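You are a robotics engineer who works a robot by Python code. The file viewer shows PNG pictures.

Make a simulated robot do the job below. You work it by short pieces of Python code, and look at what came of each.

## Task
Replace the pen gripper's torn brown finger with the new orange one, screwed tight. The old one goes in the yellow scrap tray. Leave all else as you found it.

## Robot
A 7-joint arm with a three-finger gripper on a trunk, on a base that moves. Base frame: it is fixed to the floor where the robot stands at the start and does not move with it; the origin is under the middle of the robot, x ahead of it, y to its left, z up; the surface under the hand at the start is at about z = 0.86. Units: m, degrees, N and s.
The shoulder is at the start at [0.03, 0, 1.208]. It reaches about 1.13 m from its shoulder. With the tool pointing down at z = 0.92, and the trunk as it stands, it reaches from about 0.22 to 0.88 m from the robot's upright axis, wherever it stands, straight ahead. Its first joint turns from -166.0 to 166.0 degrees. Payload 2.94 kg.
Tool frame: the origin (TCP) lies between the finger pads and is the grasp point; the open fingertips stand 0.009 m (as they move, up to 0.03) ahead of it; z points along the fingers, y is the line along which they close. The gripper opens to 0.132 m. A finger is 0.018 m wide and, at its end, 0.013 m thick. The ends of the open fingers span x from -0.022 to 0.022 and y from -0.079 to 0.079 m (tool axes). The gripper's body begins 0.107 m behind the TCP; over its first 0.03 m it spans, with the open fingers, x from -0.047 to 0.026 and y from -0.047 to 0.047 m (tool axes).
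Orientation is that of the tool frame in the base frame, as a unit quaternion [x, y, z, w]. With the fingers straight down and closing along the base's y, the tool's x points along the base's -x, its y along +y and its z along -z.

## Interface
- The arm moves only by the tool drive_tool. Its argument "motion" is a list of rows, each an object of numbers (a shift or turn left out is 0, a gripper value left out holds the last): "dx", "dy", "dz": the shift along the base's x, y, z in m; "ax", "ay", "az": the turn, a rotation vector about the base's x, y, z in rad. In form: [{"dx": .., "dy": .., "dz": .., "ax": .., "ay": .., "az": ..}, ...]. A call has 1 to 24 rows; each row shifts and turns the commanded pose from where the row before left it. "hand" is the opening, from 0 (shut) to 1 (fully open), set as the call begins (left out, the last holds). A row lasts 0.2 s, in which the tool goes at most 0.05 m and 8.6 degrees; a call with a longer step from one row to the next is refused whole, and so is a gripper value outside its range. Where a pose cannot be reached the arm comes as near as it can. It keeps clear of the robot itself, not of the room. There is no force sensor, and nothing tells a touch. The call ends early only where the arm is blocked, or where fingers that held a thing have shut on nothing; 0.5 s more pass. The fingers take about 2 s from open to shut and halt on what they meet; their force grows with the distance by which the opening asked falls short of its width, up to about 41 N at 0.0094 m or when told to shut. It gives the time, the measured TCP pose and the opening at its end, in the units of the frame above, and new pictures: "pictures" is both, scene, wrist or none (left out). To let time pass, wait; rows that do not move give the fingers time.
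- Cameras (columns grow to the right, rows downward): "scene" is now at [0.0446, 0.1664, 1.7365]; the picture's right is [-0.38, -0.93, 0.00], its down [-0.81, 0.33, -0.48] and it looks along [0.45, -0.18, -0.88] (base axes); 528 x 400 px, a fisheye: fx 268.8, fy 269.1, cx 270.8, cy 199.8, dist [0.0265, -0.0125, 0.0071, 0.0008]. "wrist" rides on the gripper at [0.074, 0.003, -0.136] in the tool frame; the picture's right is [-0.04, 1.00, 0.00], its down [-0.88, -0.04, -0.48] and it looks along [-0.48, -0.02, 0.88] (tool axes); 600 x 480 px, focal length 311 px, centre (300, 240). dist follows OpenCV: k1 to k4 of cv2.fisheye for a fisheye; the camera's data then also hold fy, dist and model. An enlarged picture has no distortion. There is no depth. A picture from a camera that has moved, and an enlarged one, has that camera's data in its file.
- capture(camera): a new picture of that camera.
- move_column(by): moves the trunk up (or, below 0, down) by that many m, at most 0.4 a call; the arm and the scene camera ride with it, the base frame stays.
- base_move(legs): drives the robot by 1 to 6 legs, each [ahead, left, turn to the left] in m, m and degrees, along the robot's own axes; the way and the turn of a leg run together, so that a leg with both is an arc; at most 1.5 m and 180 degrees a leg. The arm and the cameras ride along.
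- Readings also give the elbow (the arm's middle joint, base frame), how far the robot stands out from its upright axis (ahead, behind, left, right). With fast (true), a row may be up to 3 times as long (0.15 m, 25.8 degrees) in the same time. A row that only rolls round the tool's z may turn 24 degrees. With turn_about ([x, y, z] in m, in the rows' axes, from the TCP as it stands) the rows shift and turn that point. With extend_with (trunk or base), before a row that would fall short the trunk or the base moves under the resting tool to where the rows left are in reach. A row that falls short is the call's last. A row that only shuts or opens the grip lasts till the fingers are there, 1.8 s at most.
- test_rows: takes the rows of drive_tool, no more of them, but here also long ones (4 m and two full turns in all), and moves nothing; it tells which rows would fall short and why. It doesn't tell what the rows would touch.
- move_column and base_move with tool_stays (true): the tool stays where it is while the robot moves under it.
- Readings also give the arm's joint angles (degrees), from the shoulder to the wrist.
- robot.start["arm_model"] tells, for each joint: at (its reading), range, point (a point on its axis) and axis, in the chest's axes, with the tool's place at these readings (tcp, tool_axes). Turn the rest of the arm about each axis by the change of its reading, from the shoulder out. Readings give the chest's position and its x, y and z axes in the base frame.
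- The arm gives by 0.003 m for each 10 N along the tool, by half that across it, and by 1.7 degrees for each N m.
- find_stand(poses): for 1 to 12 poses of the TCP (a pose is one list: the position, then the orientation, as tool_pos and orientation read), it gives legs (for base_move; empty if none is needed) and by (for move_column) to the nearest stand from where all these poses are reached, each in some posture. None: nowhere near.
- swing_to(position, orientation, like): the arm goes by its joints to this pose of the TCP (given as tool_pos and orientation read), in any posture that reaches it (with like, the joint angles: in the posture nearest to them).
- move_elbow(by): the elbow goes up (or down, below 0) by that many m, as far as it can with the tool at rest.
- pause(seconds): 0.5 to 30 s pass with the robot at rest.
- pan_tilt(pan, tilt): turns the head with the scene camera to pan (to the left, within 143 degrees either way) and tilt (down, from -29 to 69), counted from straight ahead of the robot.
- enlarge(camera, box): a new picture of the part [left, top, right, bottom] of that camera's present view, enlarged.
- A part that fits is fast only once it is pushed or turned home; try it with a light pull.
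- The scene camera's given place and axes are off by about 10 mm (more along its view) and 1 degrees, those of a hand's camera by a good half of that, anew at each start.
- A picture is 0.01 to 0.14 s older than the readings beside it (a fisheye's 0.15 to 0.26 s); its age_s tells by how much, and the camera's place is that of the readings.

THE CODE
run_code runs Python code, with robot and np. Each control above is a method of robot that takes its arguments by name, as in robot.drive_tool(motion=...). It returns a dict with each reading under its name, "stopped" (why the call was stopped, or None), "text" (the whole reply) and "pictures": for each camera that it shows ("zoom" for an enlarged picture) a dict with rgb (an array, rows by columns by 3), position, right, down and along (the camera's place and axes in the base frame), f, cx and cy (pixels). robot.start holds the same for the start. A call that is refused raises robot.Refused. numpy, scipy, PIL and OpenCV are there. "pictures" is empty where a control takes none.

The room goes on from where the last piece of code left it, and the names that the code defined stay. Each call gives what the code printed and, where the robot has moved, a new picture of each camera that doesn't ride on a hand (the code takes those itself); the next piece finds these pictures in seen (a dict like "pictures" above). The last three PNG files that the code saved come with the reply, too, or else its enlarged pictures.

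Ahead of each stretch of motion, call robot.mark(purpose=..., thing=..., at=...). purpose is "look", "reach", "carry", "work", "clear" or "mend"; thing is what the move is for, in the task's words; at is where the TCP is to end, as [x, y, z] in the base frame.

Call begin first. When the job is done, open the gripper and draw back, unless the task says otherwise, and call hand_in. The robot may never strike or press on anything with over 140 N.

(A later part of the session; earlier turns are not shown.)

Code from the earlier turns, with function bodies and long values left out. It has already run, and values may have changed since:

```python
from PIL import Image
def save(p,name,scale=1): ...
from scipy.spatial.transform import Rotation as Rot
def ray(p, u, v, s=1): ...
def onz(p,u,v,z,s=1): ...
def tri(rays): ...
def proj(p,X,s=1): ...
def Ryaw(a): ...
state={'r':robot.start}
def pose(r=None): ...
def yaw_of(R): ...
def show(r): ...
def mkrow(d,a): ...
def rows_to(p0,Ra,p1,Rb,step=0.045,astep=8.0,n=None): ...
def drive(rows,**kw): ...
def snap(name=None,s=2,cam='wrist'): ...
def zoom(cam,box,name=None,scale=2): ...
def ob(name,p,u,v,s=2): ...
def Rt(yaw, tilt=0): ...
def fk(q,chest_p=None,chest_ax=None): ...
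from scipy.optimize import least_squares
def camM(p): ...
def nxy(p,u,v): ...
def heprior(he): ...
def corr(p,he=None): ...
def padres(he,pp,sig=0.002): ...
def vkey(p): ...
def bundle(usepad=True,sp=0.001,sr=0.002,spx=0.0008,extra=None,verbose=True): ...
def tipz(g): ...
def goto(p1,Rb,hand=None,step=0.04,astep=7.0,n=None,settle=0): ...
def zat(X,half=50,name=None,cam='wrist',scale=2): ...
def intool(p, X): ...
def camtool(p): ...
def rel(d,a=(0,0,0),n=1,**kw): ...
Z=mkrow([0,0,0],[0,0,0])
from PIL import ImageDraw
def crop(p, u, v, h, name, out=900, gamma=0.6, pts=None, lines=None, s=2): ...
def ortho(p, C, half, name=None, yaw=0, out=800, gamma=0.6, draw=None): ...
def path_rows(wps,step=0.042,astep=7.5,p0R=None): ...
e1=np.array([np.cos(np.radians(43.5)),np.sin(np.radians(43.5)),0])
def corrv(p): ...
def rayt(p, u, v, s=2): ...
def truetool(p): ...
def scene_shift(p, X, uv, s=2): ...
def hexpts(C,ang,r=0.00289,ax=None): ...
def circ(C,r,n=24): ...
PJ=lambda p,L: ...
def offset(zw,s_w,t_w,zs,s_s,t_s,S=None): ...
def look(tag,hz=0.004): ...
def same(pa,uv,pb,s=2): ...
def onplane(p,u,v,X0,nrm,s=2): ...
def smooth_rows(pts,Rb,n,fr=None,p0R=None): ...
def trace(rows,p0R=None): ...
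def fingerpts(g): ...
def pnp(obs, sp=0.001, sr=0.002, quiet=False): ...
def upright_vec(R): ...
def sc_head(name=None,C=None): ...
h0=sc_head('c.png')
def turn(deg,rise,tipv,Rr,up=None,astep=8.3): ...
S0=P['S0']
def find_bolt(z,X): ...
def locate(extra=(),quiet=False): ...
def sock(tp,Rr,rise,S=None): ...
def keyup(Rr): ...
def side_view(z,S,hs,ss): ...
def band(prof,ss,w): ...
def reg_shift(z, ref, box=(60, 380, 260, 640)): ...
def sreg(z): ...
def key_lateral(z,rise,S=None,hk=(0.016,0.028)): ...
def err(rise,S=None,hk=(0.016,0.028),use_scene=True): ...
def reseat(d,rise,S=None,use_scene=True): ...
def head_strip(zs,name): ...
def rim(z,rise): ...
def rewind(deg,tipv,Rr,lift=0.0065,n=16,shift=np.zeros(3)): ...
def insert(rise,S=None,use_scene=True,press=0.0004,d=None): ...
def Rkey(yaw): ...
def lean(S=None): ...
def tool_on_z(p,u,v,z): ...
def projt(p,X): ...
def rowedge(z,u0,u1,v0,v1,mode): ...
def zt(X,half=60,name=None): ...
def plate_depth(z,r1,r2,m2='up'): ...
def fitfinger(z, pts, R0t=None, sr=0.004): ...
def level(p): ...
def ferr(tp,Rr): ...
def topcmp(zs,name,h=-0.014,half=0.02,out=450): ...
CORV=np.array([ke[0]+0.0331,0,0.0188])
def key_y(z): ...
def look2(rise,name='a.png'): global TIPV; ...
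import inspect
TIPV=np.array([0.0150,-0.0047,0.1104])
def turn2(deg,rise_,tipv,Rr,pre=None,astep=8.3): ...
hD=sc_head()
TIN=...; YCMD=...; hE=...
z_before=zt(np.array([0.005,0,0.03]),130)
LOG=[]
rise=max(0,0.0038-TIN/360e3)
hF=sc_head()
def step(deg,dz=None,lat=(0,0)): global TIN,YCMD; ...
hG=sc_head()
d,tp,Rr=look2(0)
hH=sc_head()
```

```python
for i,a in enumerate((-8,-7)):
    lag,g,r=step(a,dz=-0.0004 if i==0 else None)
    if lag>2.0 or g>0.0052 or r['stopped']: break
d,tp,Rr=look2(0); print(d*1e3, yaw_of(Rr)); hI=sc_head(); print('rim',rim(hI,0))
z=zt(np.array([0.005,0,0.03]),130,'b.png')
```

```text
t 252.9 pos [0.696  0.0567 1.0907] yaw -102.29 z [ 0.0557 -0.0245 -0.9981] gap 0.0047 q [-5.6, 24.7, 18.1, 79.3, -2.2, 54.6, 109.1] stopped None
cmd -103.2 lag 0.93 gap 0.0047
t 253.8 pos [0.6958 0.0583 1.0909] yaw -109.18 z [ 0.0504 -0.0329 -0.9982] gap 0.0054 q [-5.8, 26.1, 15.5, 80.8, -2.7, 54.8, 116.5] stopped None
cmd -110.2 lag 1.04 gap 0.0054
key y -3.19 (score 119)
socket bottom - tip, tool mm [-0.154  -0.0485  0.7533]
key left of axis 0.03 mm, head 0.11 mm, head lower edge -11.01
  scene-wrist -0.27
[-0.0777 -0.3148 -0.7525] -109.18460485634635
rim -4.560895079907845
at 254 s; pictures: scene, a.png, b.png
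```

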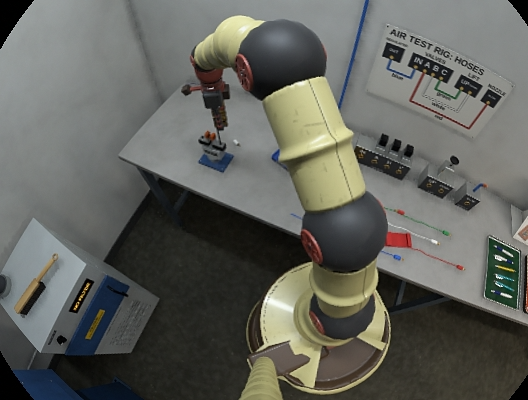

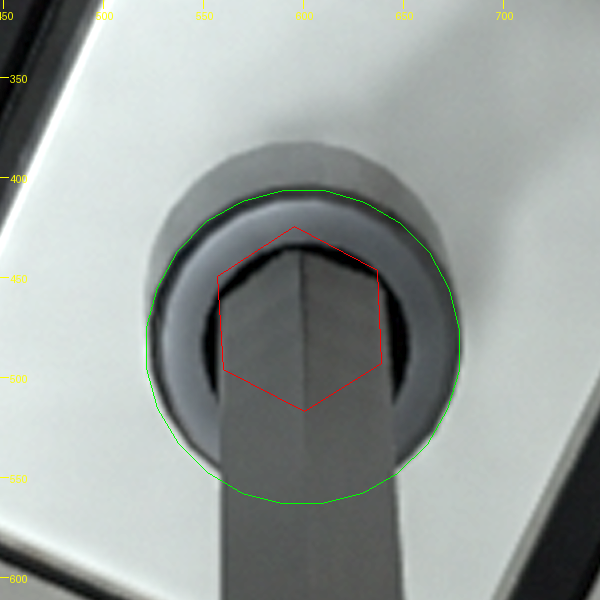

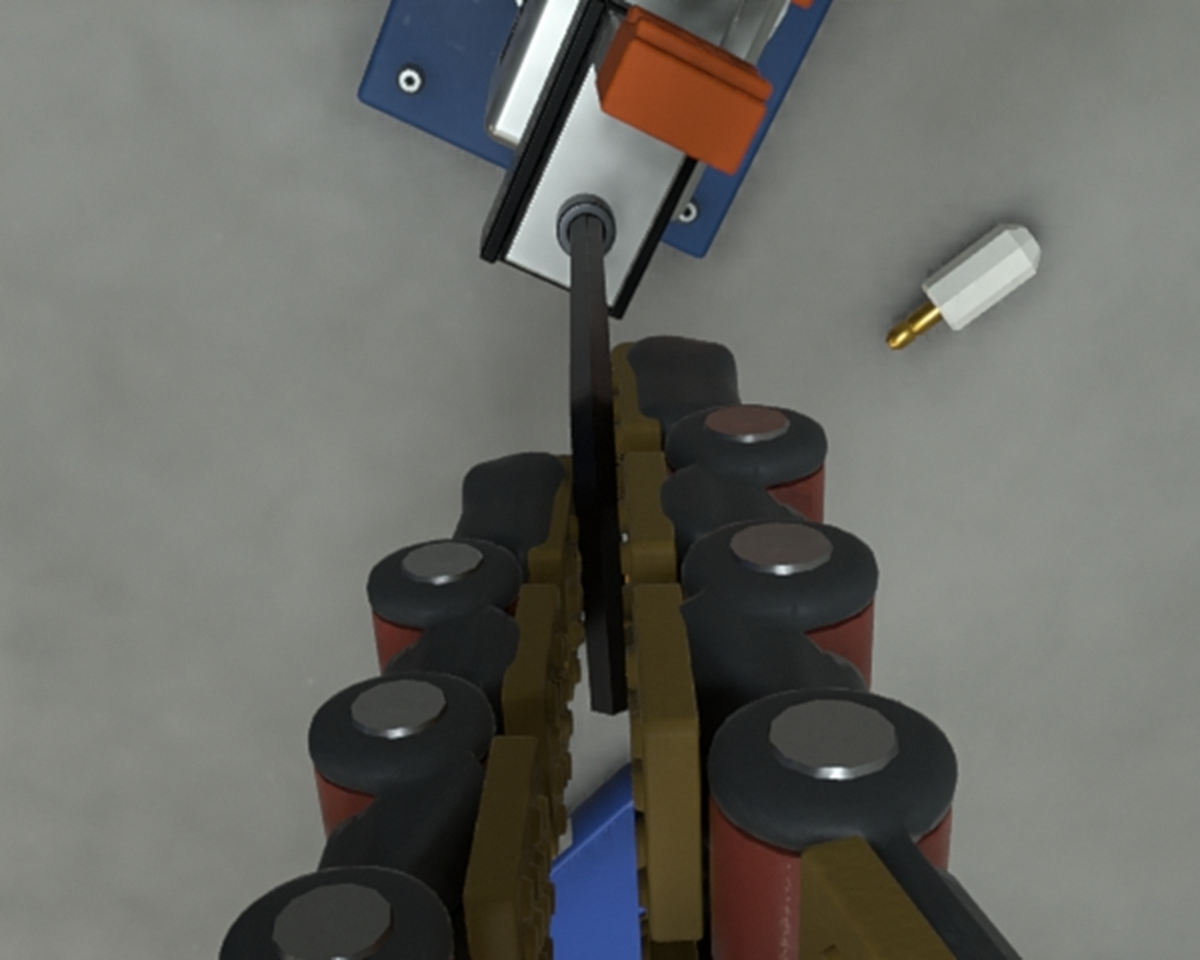

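```python
z_t1=z
def side_by(zs,box,name,k=2,gamma=0.5):
    ims=[np.clip(q['rgb'][box[1]:box[3],box[0]:box[2]]/255.,0,1)**gamma*255 for q in zs]
    im=Image.fromarray(np.hstack(ims).astype(np.uint8)); im=im.resize((im.width*k,im.height*k),Image.LANCZOS)
    dr=ImageDraw.Draw(im); w=box[2]-box[0]
    for i in range(len(zs)):
        for u in range((box[0]//20+1)*20,box[2],20):
            x=(i*w+u-box[0]+0.5)*k; dr.line([x,0,x,10],fill='yellow'); dr.text((x-8,10),str(u),fill='yellow'); dr.line([x,im.height-10,x,im.height],fill='yellow')
    for v in range((box[1]//50+1)*50,box[3],50): dr.text((0,(v-box[1])*k),str(v),fill='yellow')
    im.save(name)
side_by([z_before,z_t1],(520,330,700,760),'a.png')
for q in (z_before,z_t1):
    g=q['rgb'].astype(float).mean(2)
    for v in (420,700): print(v,np.round(g[v,560:640:2]).astype(int))
print(projt(z_t1,CORV),projt(z_t1,CORV+[-0.031,0,0]))
```

```text
420 [59 60 61 60 62 62 62 61 62 62 63 61 62 65 66 64 63 65 64 63]
Traceback (most recent call last):
  File "code107", line 15, in <module>
    for v in (420,700): print(v,np.round(g[v,560:640:2]).astype(int))
                                         ~^^^^^^^^^^^^^
IndexError: index 700 is out of bounds for axis 0 with size 480
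at 254 s; pictures: a.png
```

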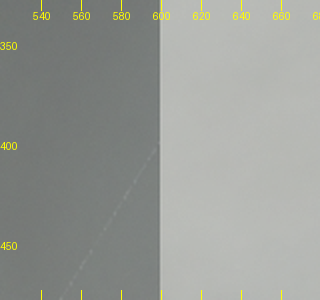

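```python
print(z_before['rgb'].shape,z_t1['rgb'].shape)
side_by([z_before,z_t1],(260,165,350,380),'a.png',k=5)
for q in (z_before,z_t1):
    g=q['rgb'].astype(float).mean(2)
    for v in (210,350): print(v,np.round(g[v,278:322]).astype(int))
print(projt(z_t1,CORV),projt(z_t1,CORV+[-0.031,0,0]),projt(z_t1,CORV+[-0.031,0.001,0]))
```

```text
(480, 600, 3) (480, 600, 3)
210 [47 47 49 48 51 52 52 36 23 22 22 22 20 21 22 21 22 22 21 11  7  6  6  4
  4  4  1  2 15 43 49 46 49 55 53 53 56 57 56 56 56 57 56 57]
350 [ 29  21  21  22  14  26  46  62  99 129 130 127 128 128 133 126  61  15
  20  21  21  19  19  20  21  20  22   8   5   5   5   5   3   2   2  21
  47  46  51  51  53  59  54  53]
210 [106 108 108 107 107 110 101  48   8  11  12  12  12  14  13  13  13  13
   9   7   8   6   6   5   5   4   5   3  11  32  33  35  42  50  48  46
  46  46  46  46  46  47  47  48]
350 [ 32  27  30  31  32  48  69  81 101 117 117 118 118 119 120 126 125  64
  24  28  30  30  31  30  29  31  32  29  13   7   8   8   8   8   5  18
  42  36  31  31  34  44  44  43]
[596.0211 445.3064] [609.3571 690.5494] [617.8344 690.243 ]
at 254 s; pictures: a.png
```

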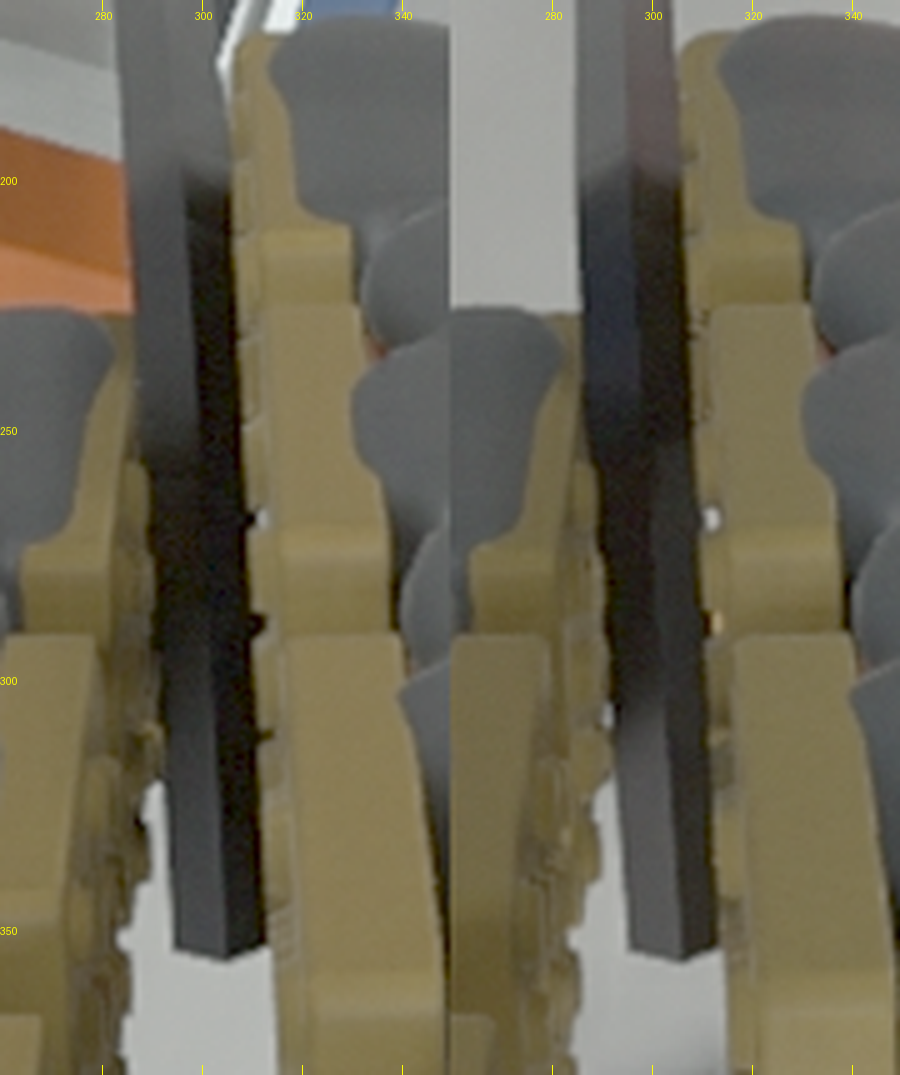

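```python
def twist():
    q=zt(np.array([0.005,0,0.03]),130); g=q['rgb'].astype(float).mean(2)
    out=[]
    for v0,v1,u0 in ((204,214,278),(346,351,287)):
        pr=g[v0:v1,u0:u0+22].mean(0); dd=-np.diff(pr); j=np.argmax(dd); w=np.clip(dd[max(j-1,0):j+2],0,None)
        out.append(u0+(np.arange(max(j-1,0),j+2)[:len(w)]*w).sum()/w.sum()+0.5)
    return q,out
q,o=twist(); print(o)
ZS=[z_before,q]
for a in (-4,-4):
    lag,g,r=step(a)
    q,o=twist(); print(o); ZS.append(q)
    if lag>2.0 or g>0.0066 or r['stopped']: break
side_by(ZS,(260,165,350,380),'a.png',k=3)
```

```text
[np.float64(284.7233044733045), np.float64(294.7879432624114)]
t 254.2 pos [0.6947 0.059  1.0905] yaw -112.87 z [ 0.047  -0.0383 -0.9982] gap 0.0054 q [-6.0, 26.0, 15.5, 80.8, -3.0, 54.9, 120.5] stopped None
cmd -114.2 lag 1.35 gap 0.0054
[np.float64(284.69761737911705), np.float64(294.83536999321115)]
t 255.0 pos [0.6939 0.0598 1.0908] yaw -117.20 z [ 0.0439 -0.0411 -0.9982] gap 0.0054 q [-6.1, 25.9, 15.6, 80.9, -3.1, 55.0, 124.9] stopped None
cmd -118.2 lag 1.02 gap 0.0054
[np.float64(284.6210592686003), np.float64(294.8935434281322)]
at 255 s; pictures: scene, a.png
```

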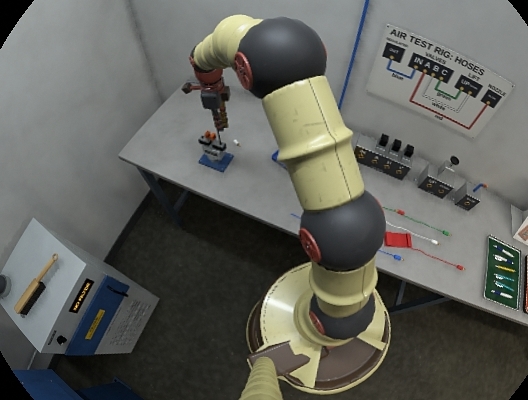

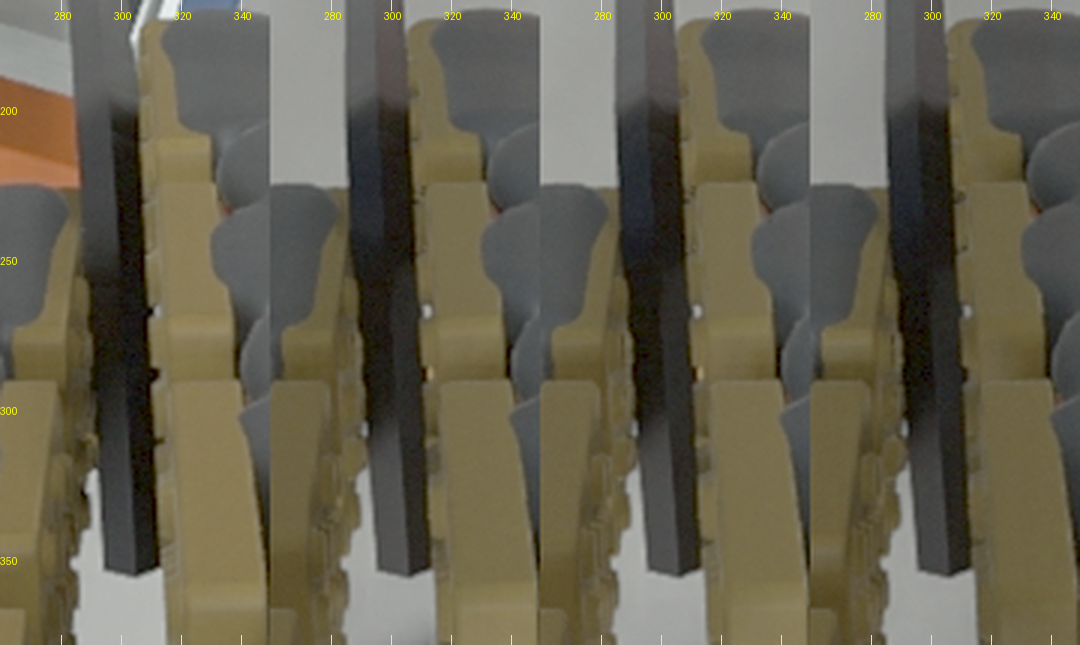

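```python
tp,Rr=locate(); print(tp,yaw_of(Rr))
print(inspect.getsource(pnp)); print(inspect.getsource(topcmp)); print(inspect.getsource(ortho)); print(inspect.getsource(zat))
z=zat(S0+0.02*e1,110,'a.png')
hJ=sc_head()
im=np.hstack([h0['rgb'],hJ['rgb']]); Image.fromarray(im).save('b.png')
```

```text
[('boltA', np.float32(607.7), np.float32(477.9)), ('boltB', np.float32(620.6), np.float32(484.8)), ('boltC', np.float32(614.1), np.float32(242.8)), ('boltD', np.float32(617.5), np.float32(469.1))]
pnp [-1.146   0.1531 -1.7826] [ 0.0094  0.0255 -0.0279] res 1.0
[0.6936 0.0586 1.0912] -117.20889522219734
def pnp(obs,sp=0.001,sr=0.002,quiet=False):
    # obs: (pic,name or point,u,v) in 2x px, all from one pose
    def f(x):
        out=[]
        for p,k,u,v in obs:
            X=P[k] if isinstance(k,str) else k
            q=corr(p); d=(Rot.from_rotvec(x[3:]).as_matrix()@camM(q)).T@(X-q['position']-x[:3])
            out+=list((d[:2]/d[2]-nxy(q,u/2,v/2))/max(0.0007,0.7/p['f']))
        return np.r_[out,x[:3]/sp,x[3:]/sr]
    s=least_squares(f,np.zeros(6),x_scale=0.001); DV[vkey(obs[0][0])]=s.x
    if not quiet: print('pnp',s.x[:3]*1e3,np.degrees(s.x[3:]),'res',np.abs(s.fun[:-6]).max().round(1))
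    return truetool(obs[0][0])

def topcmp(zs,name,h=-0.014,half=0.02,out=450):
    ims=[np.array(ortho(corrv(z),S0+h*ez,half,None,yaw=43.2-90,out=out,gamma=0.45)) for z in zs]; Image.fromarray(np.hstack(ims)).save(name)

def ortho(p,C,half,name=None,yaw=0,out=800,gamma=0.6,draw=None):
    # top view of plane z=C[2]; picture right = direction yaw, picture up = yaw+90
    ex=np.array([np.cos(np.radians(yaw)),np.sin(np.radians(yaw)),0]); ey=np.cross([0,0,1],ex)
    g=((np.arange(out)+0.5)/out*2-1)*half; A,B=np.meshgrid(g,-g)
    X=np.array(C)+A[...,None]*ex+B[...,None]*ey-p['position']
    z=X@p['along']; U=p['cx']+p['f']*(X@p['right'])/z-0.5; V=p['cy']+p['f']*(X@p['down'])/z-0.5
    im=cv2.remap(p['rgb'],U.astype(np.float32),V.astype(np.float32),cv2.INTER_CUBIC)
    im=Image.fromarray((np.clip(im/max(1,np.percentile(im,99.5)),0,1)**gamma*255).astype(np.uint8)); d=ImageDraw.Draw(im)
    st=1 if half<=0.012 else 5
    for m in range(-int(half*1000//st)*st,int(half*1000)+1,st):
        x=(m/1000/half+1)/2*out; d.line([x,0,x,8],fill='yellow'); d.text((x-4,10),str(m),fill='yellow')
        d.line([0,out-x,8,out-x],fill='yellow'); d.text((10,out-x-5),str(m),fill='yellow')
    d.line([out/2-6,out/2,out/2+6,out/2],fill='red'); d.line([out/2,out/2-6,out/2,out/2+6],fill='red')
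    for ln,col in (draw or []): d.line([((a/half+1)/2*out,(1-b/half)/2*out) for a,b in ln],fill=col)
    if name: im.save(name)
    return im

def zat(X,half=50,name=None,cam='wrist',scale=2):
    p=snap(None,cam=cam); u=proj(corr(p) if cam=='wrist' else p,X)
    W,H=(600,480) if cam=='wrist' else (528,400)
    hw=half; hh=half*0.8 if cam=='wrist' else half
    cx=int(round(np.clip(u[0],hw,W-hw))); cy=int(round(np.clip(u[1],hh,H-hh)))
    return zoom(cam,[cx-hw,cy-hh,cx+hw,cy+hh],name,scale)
at 255 s; pictures: a.png, b.png
```

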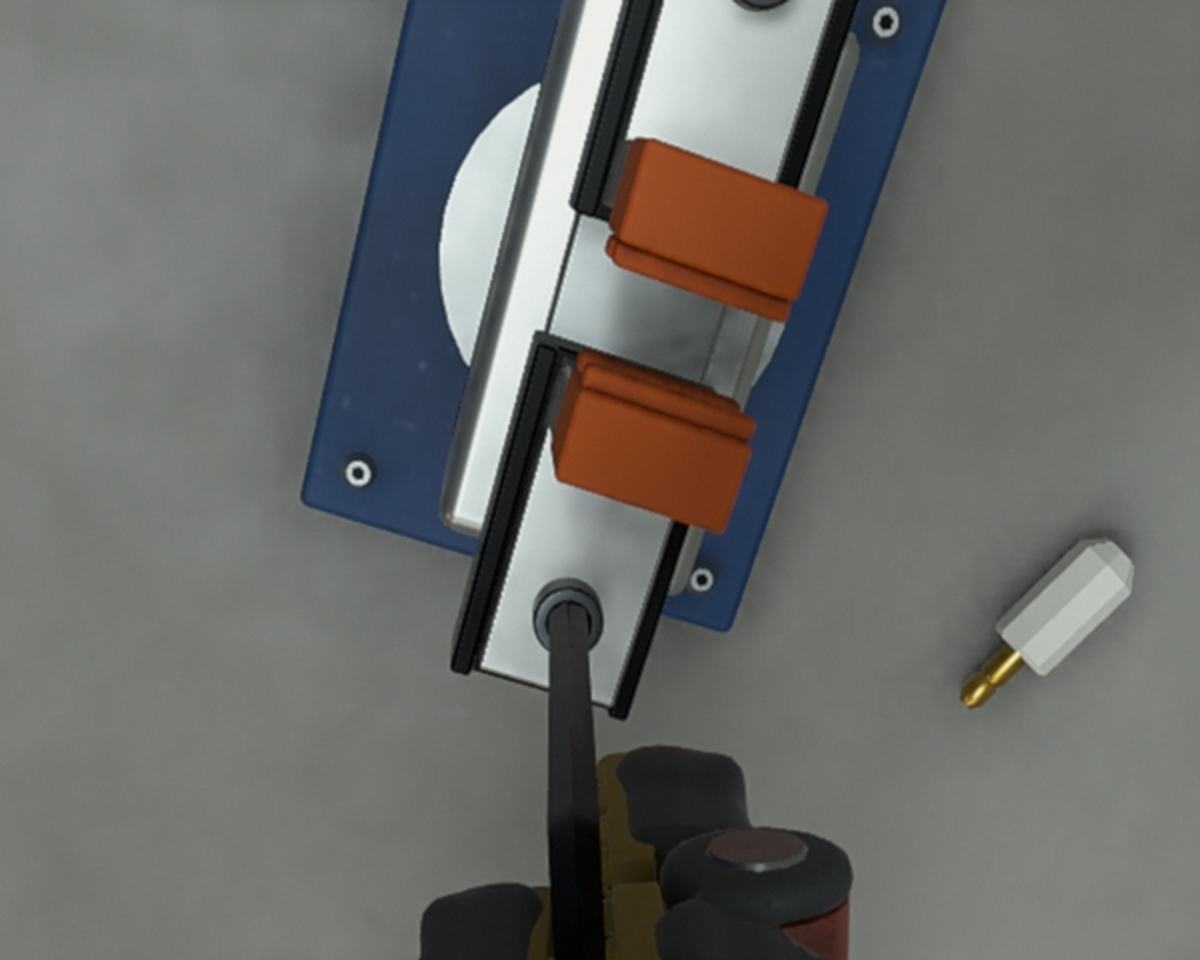

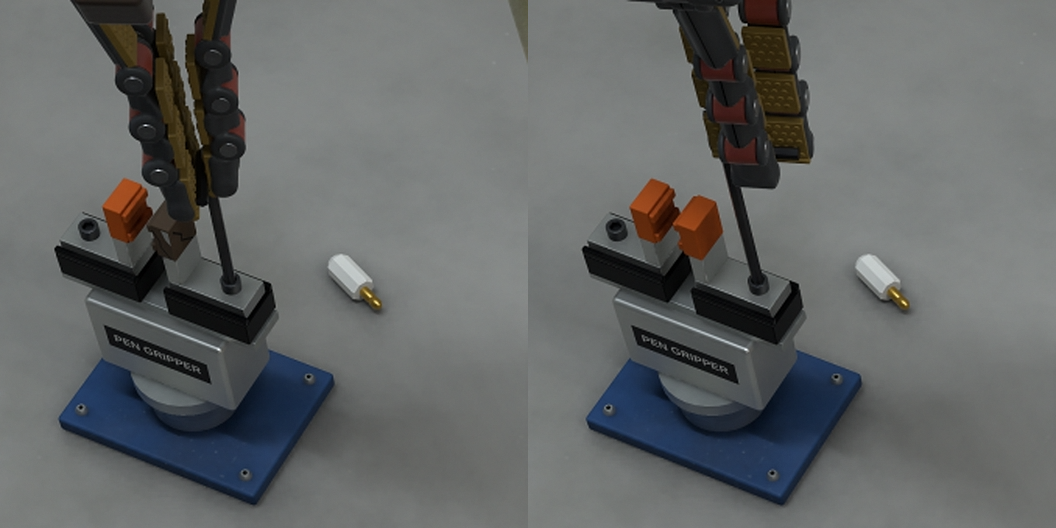

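```python
ZS=[z_before]
for a in (-7,-7,-7,-7,-7):
    lag,g,r=step(a)
    q,o=twist(); print(o,r["joints allow a turn about the tool's z of"]); ZS.append(q)
    if lag>1.8 or g>0.0060 or r['stopped'] or o[1]-o[0]>12: break
side_by([ZS[0],ZS[-1]],(260,165,350,380),'b.png',k=3)
d,tp,Rr=look2(0); print(d*1e3); hK=sc_head(); print('rim',rim(hK,0))
```

```text
t 255.7 pos [0.6939 0.0603 1.0904] yaw -124.08 z [ 0.0368 -0.0438 -0.9984] gap 0.0054 q [-6.2, 26.2, 15.5, 80.5, -3.3, 55.8, 132.2] stopped None
cmd -125.2 lag 1.14 gap 0.0054
[np.float64(284.36546920821115), np.float64(294.95479265805574)] [30.0, -300.0]
t 256.3 pos [0.6928 0.061  1.0911] yaw -130.69 z [ 0.0368 -0.0513 -0.998 ] gap 0.0054 q [-6.6, 26.2, 15.6, 80.5, -3.8, 55.9, 139.4] stopped None
cmd -132.2 lag 1.53 gap 0.0054
[np.float64(283.9673913043478), np.float64(295.369322152341)] [30.0, -310.0]
t 257.0 pos [0.6911 0.0629 1.0906] yaw -137.57 z [ 0.0251 -0.0481 -0.9985] gap 0.0054 q [-6.5, 26.4, 15.6, 80.1, -3.5, 56.5, 145.9] stopped None
cmd -139.2 lag 1.65 gap 0.0054
[np.float64(283.936799381523), np.float64(295.5606520090978)] [20.0, -320.0]
t 257.8 pos [0.6919 0.063  1.0904] yaw -144.72 z [ 0.0151 -0.054  -0.9984] gap 0.0057 q [-6.7, 26.9, 15.4, 79.5, -3.8, 57.4, 153.4] stopped None
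cmd -146.2 lag 1.50 gap 0.0057
[np.float64(283.5144881889764), np.float64(295.896261682243)] [10.0, -320.0]
key y -4.79 (score 196)
socket bottom - tip, tool mm [-0.4826  0.0728  0.6008]
key left of axis 0.29 mm, head 0.10 mm, head lower edge -11.09
  scene-wrist -0.28
[-0.3599 -0.5382 -0.5875]
rim -4.600994691101725
at 258 s; pictures: scene, b.png, a.png
```

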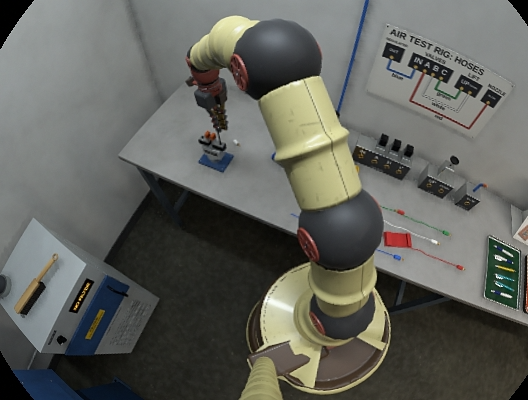

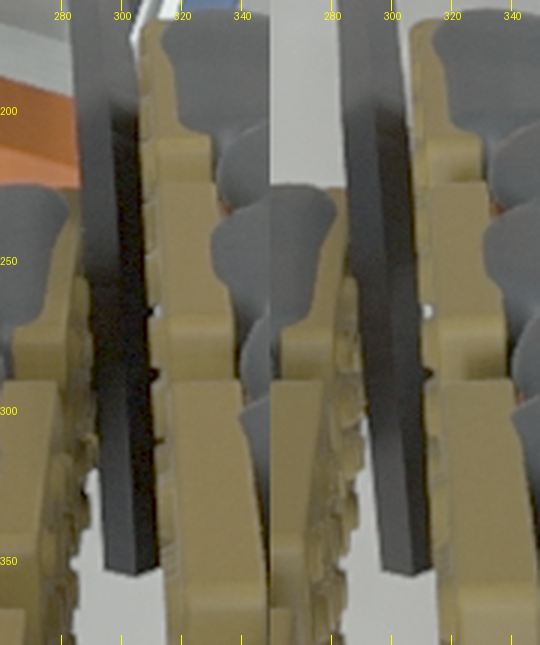

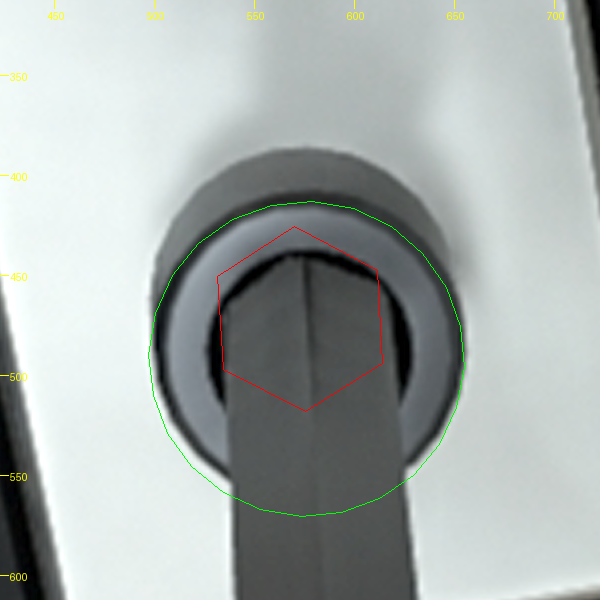

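```python
for k,v in list(globals().items()):
    if isinstance(v,dict) and 'rgb' in v:
        print(k,v['rgb'].shape,round(v['f']),np.round(v['position'],3),[kk for kk in v if kk not in('rgb','position','right','down','along','f','cx','cy')][:6])
    elif isinstance(v,dict) and 'tool_pos' in v: print('READ',k,v['time'],v['tool_pos'],yaw_of(Rot.from_quat(v['orientation'])),v['finger_gap'])
    elif isinstance(v,list) and len(v) and isinstance(v[0],dict) and 'rgb' in v[0]: print('LIST',k,len(v))
print(state.keys()); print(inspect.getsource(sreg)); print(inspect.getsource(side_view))
```

```text
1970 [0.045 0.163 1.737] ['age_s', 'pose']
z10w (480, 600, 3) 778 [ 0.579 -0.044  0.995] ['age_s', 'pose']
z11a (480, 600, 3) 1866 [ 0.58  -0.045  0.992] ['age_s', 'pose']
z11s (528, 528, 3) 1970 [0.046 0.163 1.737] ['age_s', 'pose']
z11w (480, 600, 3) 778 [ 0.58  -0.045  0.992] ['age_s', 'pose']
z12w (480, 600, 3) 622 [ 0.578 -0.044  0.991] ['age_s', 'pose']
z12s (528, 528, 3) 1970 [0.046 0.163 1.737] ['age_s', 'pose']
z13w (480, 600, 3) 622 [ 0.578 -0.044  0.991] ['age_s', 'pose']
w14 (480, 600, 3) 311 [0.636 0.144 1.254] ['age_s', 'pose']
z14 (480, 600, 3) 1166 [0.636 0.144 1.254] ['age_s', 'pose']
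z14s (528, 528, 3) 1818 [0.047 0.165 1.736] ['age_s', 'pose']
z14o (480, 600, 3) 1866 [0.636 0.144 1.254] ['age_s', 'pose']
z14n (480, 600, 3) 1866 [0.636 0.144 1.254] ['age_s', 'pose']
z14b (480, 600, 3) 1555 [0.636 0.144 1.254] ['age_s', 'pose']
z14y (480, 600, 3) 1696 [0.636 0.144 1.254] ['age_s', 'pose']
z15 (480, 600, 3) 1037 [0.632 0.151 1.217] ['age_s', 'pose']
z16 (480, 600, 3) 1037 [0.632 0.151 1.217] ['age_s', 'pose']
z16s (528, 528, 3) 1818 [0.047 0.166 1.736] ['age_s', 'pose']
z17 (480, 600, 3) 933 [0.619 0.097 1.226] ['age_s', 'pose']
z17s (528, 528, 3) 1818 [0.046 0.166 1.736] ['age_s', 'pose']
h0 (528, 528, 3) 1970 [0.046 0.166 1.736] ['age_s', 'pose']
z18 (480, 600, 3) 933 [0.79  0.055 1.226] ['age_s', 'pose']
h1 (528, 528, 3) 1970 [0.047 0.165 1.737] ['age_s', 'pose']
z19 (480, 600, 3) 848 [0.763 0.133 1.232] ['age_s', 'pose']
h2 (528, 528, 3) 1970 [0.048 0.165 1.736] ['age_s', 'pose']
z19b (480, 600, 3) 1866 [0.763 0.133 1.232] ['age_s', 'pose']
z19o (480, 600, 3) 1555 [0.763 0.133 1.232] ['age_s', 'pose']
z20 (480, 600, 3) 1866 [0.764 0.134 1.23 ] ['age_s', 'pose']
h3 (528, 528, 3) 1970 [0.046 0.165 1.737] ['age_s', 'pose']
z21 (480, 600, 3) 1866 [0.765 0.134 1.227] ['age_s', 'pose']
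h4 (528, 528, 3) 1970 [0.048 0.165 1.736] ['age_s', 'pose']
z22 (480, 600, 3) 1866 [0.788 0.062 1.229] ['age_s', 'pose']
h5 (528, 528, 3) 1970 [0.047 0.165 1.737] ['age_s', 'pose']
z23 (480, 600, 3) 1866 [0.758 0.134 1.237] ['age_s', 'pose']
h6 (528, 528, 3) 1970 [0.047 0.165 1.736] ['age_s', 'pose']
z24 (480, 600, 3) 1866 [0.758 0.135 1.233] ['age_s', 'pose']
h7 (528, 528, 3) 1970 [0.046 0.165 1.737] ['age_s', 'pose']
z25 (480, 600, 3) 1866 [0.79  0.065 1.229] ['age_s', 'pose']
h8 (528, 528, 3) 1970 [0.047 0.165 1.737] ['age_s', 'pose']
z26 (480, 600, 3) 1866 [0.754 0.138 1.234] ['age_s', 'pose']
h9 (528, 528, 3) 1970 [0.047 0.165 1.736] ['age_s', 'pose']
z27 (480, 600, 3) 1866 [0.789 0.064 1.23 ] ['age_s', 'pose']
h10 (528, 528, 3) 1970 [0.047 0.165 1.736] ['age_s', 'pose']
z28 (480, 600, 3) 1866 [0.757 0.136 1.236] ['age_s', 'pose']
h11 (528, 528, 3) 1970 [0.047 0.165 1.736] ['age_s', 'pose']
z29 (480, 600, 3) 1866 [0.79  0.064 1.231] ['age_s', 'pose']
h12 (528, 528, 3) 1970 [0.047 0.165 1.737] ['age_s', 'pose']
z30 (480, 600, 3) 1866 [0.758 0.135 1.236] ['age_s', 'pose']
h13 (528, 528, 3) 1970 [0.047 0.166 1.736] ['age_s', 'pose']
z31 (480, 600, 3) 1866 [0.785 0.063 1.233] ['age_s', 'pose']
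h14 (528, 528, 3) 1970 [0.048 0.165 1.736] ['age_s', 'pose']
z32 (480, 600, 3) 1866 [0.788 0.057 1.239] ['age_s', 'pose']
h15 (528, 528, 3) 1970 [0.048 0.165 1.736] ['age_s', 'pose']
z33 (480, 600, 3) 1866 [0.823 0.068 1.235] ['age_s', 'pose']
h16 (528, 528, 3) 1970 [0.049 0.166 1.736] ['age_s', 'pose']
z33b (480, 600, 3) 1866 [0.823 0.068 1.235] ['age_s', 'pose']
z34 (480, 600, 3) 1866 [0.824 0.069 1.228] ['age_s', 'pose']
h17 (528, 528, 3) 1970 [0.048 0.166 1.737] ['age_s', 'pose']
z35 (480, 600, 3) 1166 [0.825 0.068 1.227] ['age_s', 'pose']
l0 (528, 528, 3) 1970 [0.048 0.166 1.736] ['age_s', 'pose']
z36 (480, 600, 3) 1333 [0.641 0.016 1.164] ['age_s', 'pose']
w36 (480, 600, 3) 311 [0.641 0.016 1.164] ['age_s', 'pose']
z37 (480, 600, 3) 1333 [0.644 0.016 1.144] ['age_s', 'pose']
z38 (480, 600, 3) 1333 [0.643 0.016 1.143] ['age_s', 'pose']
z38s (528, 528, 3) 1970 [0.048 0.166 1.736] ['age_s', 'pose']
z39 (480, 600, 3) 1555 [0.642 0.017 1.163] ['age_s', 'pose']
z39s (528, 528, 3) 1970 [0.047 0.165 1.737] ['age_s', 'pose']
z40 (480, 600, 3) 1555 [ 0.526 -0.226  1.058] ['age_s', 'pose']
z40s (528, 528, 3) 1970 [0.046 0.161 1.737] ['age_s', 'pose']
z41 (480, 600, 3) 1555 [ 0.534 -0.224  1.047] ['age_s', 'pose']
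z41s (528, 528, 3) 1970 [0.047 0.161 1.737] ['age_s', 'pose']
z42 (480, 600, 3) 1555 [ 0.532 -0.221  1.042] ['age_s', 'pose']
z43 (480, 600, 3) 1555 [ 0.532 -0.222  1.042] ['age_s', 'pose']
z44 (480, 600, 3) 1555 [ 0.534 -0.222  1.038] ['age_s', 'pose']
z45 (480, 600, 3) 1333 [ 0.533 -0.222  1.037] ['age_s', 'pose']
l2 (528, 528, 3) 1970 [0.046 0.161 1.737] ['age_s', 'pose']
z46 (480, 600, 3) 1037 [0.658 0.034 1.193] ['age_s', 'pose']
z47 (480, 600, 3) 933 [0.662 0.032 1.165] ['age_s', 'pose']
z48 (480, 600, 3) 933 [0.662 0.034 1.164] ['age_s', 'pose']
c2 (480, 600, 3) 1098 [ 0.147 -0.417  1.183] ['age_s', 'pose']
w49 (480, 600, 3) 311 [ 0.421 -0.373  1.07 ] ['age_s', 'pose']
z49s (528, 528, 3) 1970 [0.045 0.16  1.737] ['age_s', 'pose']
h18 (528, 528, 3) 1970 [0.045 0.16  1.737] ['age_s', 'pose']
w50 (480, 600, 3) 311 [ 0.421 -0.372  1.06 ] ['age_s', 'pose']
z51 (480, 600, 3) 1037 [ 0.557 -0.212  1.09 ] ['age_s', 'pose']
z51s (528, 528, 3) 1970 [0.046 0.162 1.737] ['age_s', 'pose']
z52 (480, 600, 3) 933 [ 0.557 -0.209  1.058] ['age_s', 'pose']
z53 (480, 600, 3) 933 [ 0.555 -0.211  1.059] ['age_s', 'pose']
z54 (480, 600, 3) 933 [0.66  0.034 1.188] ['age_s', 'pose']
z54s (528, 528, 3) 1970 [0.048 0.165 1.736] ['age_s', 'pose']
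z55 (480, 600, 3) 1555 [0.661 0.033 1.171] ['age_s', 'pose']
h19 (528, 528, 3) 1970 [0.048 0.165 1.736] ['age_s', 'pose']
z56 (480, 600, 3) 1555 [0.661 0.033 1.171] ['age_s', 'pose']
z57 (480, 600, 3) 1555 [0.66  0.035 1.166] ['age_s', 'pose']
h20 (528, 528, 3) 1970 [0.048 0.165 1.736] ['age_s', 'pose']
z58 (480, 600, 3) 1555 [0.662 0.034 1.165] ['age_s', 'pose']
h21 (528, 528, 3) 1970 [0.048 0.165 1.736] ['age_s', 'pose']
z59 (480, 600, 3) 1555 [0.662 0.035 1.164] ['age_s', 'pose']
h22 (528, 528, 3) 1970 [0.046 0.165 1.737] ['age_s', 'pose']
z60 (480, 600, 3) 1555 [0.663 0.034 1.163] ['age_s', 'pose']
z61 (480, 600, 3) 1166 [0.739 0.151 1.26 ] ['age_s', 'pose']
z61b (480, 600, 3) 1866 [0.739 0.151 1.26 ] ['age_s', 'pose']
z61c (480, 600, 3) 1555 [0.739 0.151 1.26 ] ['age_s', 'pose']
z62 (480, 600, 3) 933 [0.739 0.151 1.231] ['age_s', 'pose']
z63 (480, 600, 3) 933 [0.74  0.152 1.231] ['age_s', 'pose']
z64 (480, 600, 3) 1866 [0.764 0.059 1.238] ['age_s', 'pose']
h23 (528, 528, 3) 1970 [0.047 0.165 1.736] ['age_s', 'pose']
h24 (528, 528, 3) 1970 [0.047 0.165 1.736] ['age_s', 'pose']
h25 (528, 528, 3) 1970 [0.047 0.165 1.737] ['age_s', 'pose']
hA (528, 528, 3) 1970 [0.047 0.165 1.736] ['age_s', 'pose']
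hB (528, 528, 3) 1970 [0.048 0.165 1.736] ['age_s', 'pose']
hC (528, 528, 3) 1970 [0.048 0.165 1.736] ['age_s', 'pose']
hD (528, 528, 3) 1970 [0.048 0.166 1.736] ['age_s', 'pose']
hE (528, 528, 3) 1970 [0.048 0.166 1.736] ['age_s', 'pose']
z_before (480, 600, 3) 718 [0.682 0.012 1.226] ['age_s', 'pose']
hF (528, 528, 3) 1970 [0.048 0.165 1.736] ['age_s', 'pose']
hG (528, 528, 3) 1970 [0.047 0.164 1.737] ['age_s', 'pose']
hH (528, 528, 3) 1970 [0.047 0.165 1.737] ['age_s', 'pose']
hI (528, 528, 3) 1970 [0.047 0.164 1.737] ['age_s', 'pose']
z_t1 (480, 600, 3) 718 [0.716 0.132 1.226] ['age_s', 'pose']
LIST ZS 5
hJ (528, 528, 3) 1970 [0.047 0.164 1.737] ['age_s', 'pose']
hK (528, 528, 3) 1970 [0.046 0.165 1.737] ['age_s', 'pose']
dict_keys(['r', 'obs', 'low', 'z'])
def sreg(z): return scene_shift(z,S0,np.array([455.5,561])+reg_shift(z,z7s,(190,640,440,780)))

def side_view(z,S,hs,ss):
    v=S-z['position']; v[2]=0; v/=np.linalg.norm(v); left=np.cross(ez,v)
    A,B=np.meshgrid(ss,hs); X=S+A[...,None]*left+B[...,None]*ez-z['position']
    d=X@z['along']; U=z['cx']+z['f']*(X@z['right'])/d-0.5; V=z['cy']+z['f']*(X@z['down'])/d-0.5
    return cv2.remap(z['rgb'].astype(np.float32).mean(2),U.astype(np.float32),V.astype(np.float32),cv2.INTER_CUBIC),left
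at 258 s; pictures: none, as the robot has not moved
```

```python
from scipy.ndimage import map_coordinates, gaussian_filter
def G(z): return gaussian_filter(z['rgb'].astype(float).mean(2),0.6)
def reg(a,b,mask,x0=(0,0)):
    V,U=np.nonzero(mask); t=a[V,U]
    def f(x):
        s=map_coordinates(b,[V+x[1],U+x[0]],order=3); A=np.c_[s,np.ones_like(s),(U-U.mean())*s/20,(V-V.mean())*s/20]
        c=np.linalg.lstsq(A,t,rcond=None)[0]; return A@c-t
    best=min(((np.sum(f((x0[0]+i,x0[1]+j))**2),(x0[0]+i,x0[1]+j)) for i in range(-2,3) for j in range(-3,4)))
    s=least_squares(f,best[1],loss='soft_l1',f_scale=5,diff_step=None); return s.x,np.std(s.fun)
A0=G(h0); VV,UU=np.mgrid[:528,:528]
mref=(UU>100)&(UU<215)&(VV>322)&(VV<388)
mref2=(UU>165)&(UU<262)&(VV>302)&(VV<345)&(VV>300+(UU-215)*0.4)
Image.fromarray(h0['rgb'][262:312,206:256]).resize((800,800),Image.NEAREST).save('a.png')
print(np.round(A0[272:300,219:244]).astype(int))
for nm in ['z17','z18','z21','z22','z24','z25','z26','z27','z28','z29','z30','z31']:
    q=globals()[nm]; print(nm,q['pose'] if nm=='z17' else '',round(yaw_of(camtool(q)[1]),1))
```

```text
[[ 96  99 101  76  39  22  20  20  23  25  26  25  22  22  50  84  85  76
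   74  71  70  73  75  78  83]
 [ 95  99 102  80  44  25  20  20  22  24  25  26  22  20  41  63  61  66
   84  97  96  86  70  60  62]
 [ 95  98  99  77  43  26  20  20  21  23  26  26  23  21  37  54  49  45
   59  84 100  99  93  87  84]
 [ 97  96  84  62  39  25  21  20  20  22  26  26  23  22  34  46  40  32
   37  59  85 102 107 106 103]
 [ 98  90  64  42  33  24  20  20  18  20  25  26  23  22  29  35  29  28
   35  42  64  93 104 103 102]
 [ 94  80  52  33  29  24  21  20  16  18  25  27  24  23  26  27  20  24
   33  35  52  84  99 101 101]
 [ 86  66  45  30  25  23  22  20  17  17  24  26  24  23  24  21  14  19
   32  35  48  75  93 100  99]
 [ 80  57  42  30  22  20  21  19  17  17  21  25  25  23  23  19  13  19
   33  37  46  68  88  98  98]
 [ 79  55  42  32  23  17  16  18  16  15  18  22  24  23  20  18  16  25
   36  38  43  61  83  97  97]
 [ 80  57  42  35  29  20  15  16  14  13  15  20  23  22  18  17  22  31
   38  40  42  55  79  96  96]
 [ 84  62  42  35  36  27  19  16  13  11  12  17  21  21  18  19  26  35
   40  39  40  51  75  92  94]
 [ 89  71  43  33  38  35  26  20  15  13  13  16  20  21  21  25  35  41
   42  41  41  49  71  89  92]
 [ 95  80  48  32  37  39  36  30  26  25  26  28  29  32  35  41  46  46
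   44  43  43  47  67  85  89]
 [ 98  87  56  34  32  38  42  42  42  43  46  48  48  51  55  57  54  50
   47  45  43  45  63  82  87]
 [ 98  90  63  39  31  32  35  36  38  42  47  51  51  51  53  55  53  50
   48  45  42  43  60  78  86]
 [ 97  91  68  44  32  27  24  23  24  28  33  37  38  37  38  44  48  49
   47  45  40  42  59  78  87]
 [ 97  91  72  49  32  26  22  20  19  19  22  25  27  30  35  42  47  49
   48  45  39  40  59  79  87]
 [ 97  93  81  56  32  25  23  20  18  17  17  19  23  28  36  43  48  49
   48  44  39  42  63  83  88]
 [ 97  95  90  66  37  24  22  20  19  18  17  20  24  29  37  44  48  49
   47  43  43  51  72  87  88]
 [ 96  95  93  76  49  28  20  19  18  17  18  21  24  29  36  42  46  47
   45  45  52  66  80  87  89]
 [ 96  95  93  85  68  46  28  17  13  14  17  19  22  27  33  38  42  45
   49  56  67  79  85  87  90]
 [ 97  95  92  91  85  70  48  28  18  17  19  20  23  28  33  39  44  50
   60  72  80  83  86  88  92]
 [ 99  96  92  92  90  84  74  61  51  43  38  36  37  41  48  55  61  68
   75  81  85  85  87  90  93]
 [100  97  94  91  89  88  88  87  80  71  63  60  60  63  67  72  78  83
   83  83  84  85  87  90  93]
 [ 99  97  94  91  88  87  86  86  85  82  80  79  79  79  80  80  82  83
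   82  82  83  85  87  91  94]
 [ 98  96  94  90  88  87  85  85  84  85  85  86  86  85  85  84  83  83
   83  83  84  86  88  92  95]
 [104 100  95  90  88  87  86  86  86  84  85  85  85  85  85  85  84  85
   85  85  87  88  91  93  95]
 [114 107  98  92  90  88  86  85  85  85  85  86  85  85  86  86  86  86
   86  88  89  89  92  93  94]]
z17 (array([0.6885, 0.0728, 1.0892]), Rotation.from_matrix(array([[-0.9602,  0.2792,  0.0082],
                            [ 0.2792,  0.9602,  0.0009],
                            [-0.0076,  0.0031, -1.    ]]))) -16.1
z18  174.8
z21  -130.3
z22  174.4
z24  -130.5
z25  174.8
z26  -130.5
z27  174.2
z28  -130.7
z29  174.2
z30  -130.8
z31  173.7
at 258 s; pictures: a.png
```

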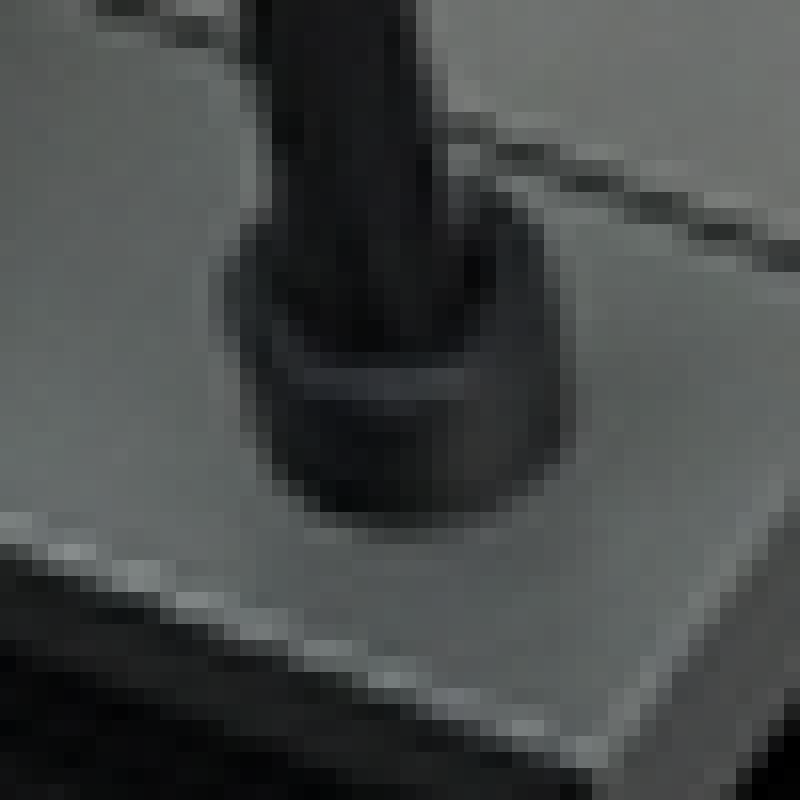

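```python
mlow=(VV>=289)&(VV<=297)&(UU>=220)&(UU<=242)&(np.hypot(UU-231.5,(VV-285)*1.15)>8)
mup=(VV>=274)&(VV<=283)&(((UU>=217)&(UU<=222))|((UU>=238)&(UU<=243)))
mrim=(VV>=281)&(VV<=288)&(UU>=223)&(UU<=237)
mrail=((UU>195)&(UU<250)&(np.abs(VV-(297+(UU-206)*0.39))<3.5))|mref
SER=[('h0',None,0),('h1',None,188),('h2',None,188),('h3',None,188),('h4',None,188),('h5',None,489),('h6',None,489),('h7',None,489),
     ('hC',900,0),('hD',1200,0),('hE',1307,0),('hF',1403,0),('hG',1433,0),('hH',1465,0),('hI',1479,0),('hJ',1487,0),('hK',1513,0)]
for nm,ti,un in SER:
    B=G(globals()[nm]); x,s=reg(A0,B,mrail); ex=(un if ti is None else 1480-ti)/360
    out=[]
    for m in (mlow,mup,mup|mrim):
        y,s2=reg(A0,B,m,x+np.array([-0.2*ex,-1.1*ex])); out+=[y[1]-x[1],s2]
    print(nm,ti,un,np.round(x,2),round(s,1),np.round(out,2))
```

```text
h0 None 0 [0. 0.] 0.0 [0. 0. 0. 0. 0. 0.]
h1 None 188 [-0.16  0.24] 2.7 [-0.54  2.05 -0.38  2.42 -0.56  3.75]
h2 None 188 [0.21 0.17] 2.4 [-0.42  2.15 -0.32  2.56 -0.3   3.79]
h3 None 188 [-0.1   0.16] 2.0 [-0.49  2.15 -0.41  8.09 -0.48  7.47]
h4 None 188 [-0.2   0.27] 2.6 [-0.46  1.85 -0.42  2.46 -0.44  2.63]
h5 None 489 [0.49 0.03] 2.6 [-1.47  2.99 -1.18  5.65 -1.73  6.05]
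h6 None 489 [-0.13  0.21] 2.0 [-1.52  2.85 -1.11  5.65 -1.76  5.64]
h7 None 489 [0.19 0.07] 1.5 [-1.55  2.74 -1.25  6.09 -1.67  5.98]
hC 900 0 [-0.12  0.11] 2.7 [-1.61  3.12 -1.55  4.73 -1.83  4.61]
hD 1200 0 [ 0.45 -0.38] 3.9 [-0.65  2.52 -0.8   2.5  -0.73  4.78]
hE 1307 0 [0.27 0.06] 3.8 [-0.13  1.92 -0.32  2.88 -0.09  4.59]
hF 1403 0 [-0.28  0.39] 3.7 [ 0.12  2.51 -0.12  1.92  0.1   3.92]
hG 1433 0 [-0.42  0.13] 3.1 [ 0.06  1.9  -0.02  3.23 -0.02  3.05]
hH 1465 0 [-0.44  0.14] 3.5 [ 0.12  1.8  -0.05  2.92  0.    3.03]
hI 1479 0 [-1.3   0.12] 3.2 [ 0.15  1.92 -0.04  2.67  0.12  3.6 ]
hJ 1487 0 [-0.61  0.16] 3.5 [0.16 1.97 0.02 3.66 0.17 3.8 ]
hK 1513 0 [-1.24  0.14] 3.3 [ 0.18  2.47 -0.02  2.8   0.14  3.23]
at 258 s; pictures: none, as the robot has not moved
```

```python
robot.mark(purpose="carry", thing="hex key, stood in the screw to take it by its long leg", at=[0.690,0.075,1.0905])
TIPV=np.array([0.0147,-0.0046,0.1104])
R=pose()[1]
n=16; w=np.ones(n); w[0]=w[-1]=0.5; w/=w.sum()
rows=[mkrow([0,0,0],[0,0,np.radians(4.5)]),mkrow([0,0,0.001],[0,0,np.radians(1)]),mkrow([0,0,0.002],[0,0,np.radians(0.5)]),mkrow([0,0,0.0025],[0,0,0]),Z]
rows+=[mkrow(np.array([-0.0002,-0.0003,0])*x,[0,0,np.radians(300.7*x)]) for x in w]+[Z]
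r=drive(rows,turn_about=R.apply(TIPV).tolist(),fast=True)
d,tp,Rr=look2(0); print(d*1e3, yaw_of(pose()[1])); keyup(Rr)
```

```text
t 262.6 pos [0.6916 0.0769 1.0956] yaw 160.40 z [-0.0312 -0.0514 -0.9982] gap 0.0047 q [-7.7, 27.5, 16.6, 75.9, -3.1, 61.9, -151.2] stopped None
key y -4.89 (score 75)
socket bottom - tip, tool mm [0.4854 0.6897 4.6436]
key left of axis 0.94 mm, head -0.11 mm, head lower edge -11.03
  scene-wrist -0.52
[ 0.0583 -1.3608 -4.5995] 160.39518722764691
key lean deg [ 0.3053 -0.0652  0.    ]
at 263 s; pictures: scene, a.png
```

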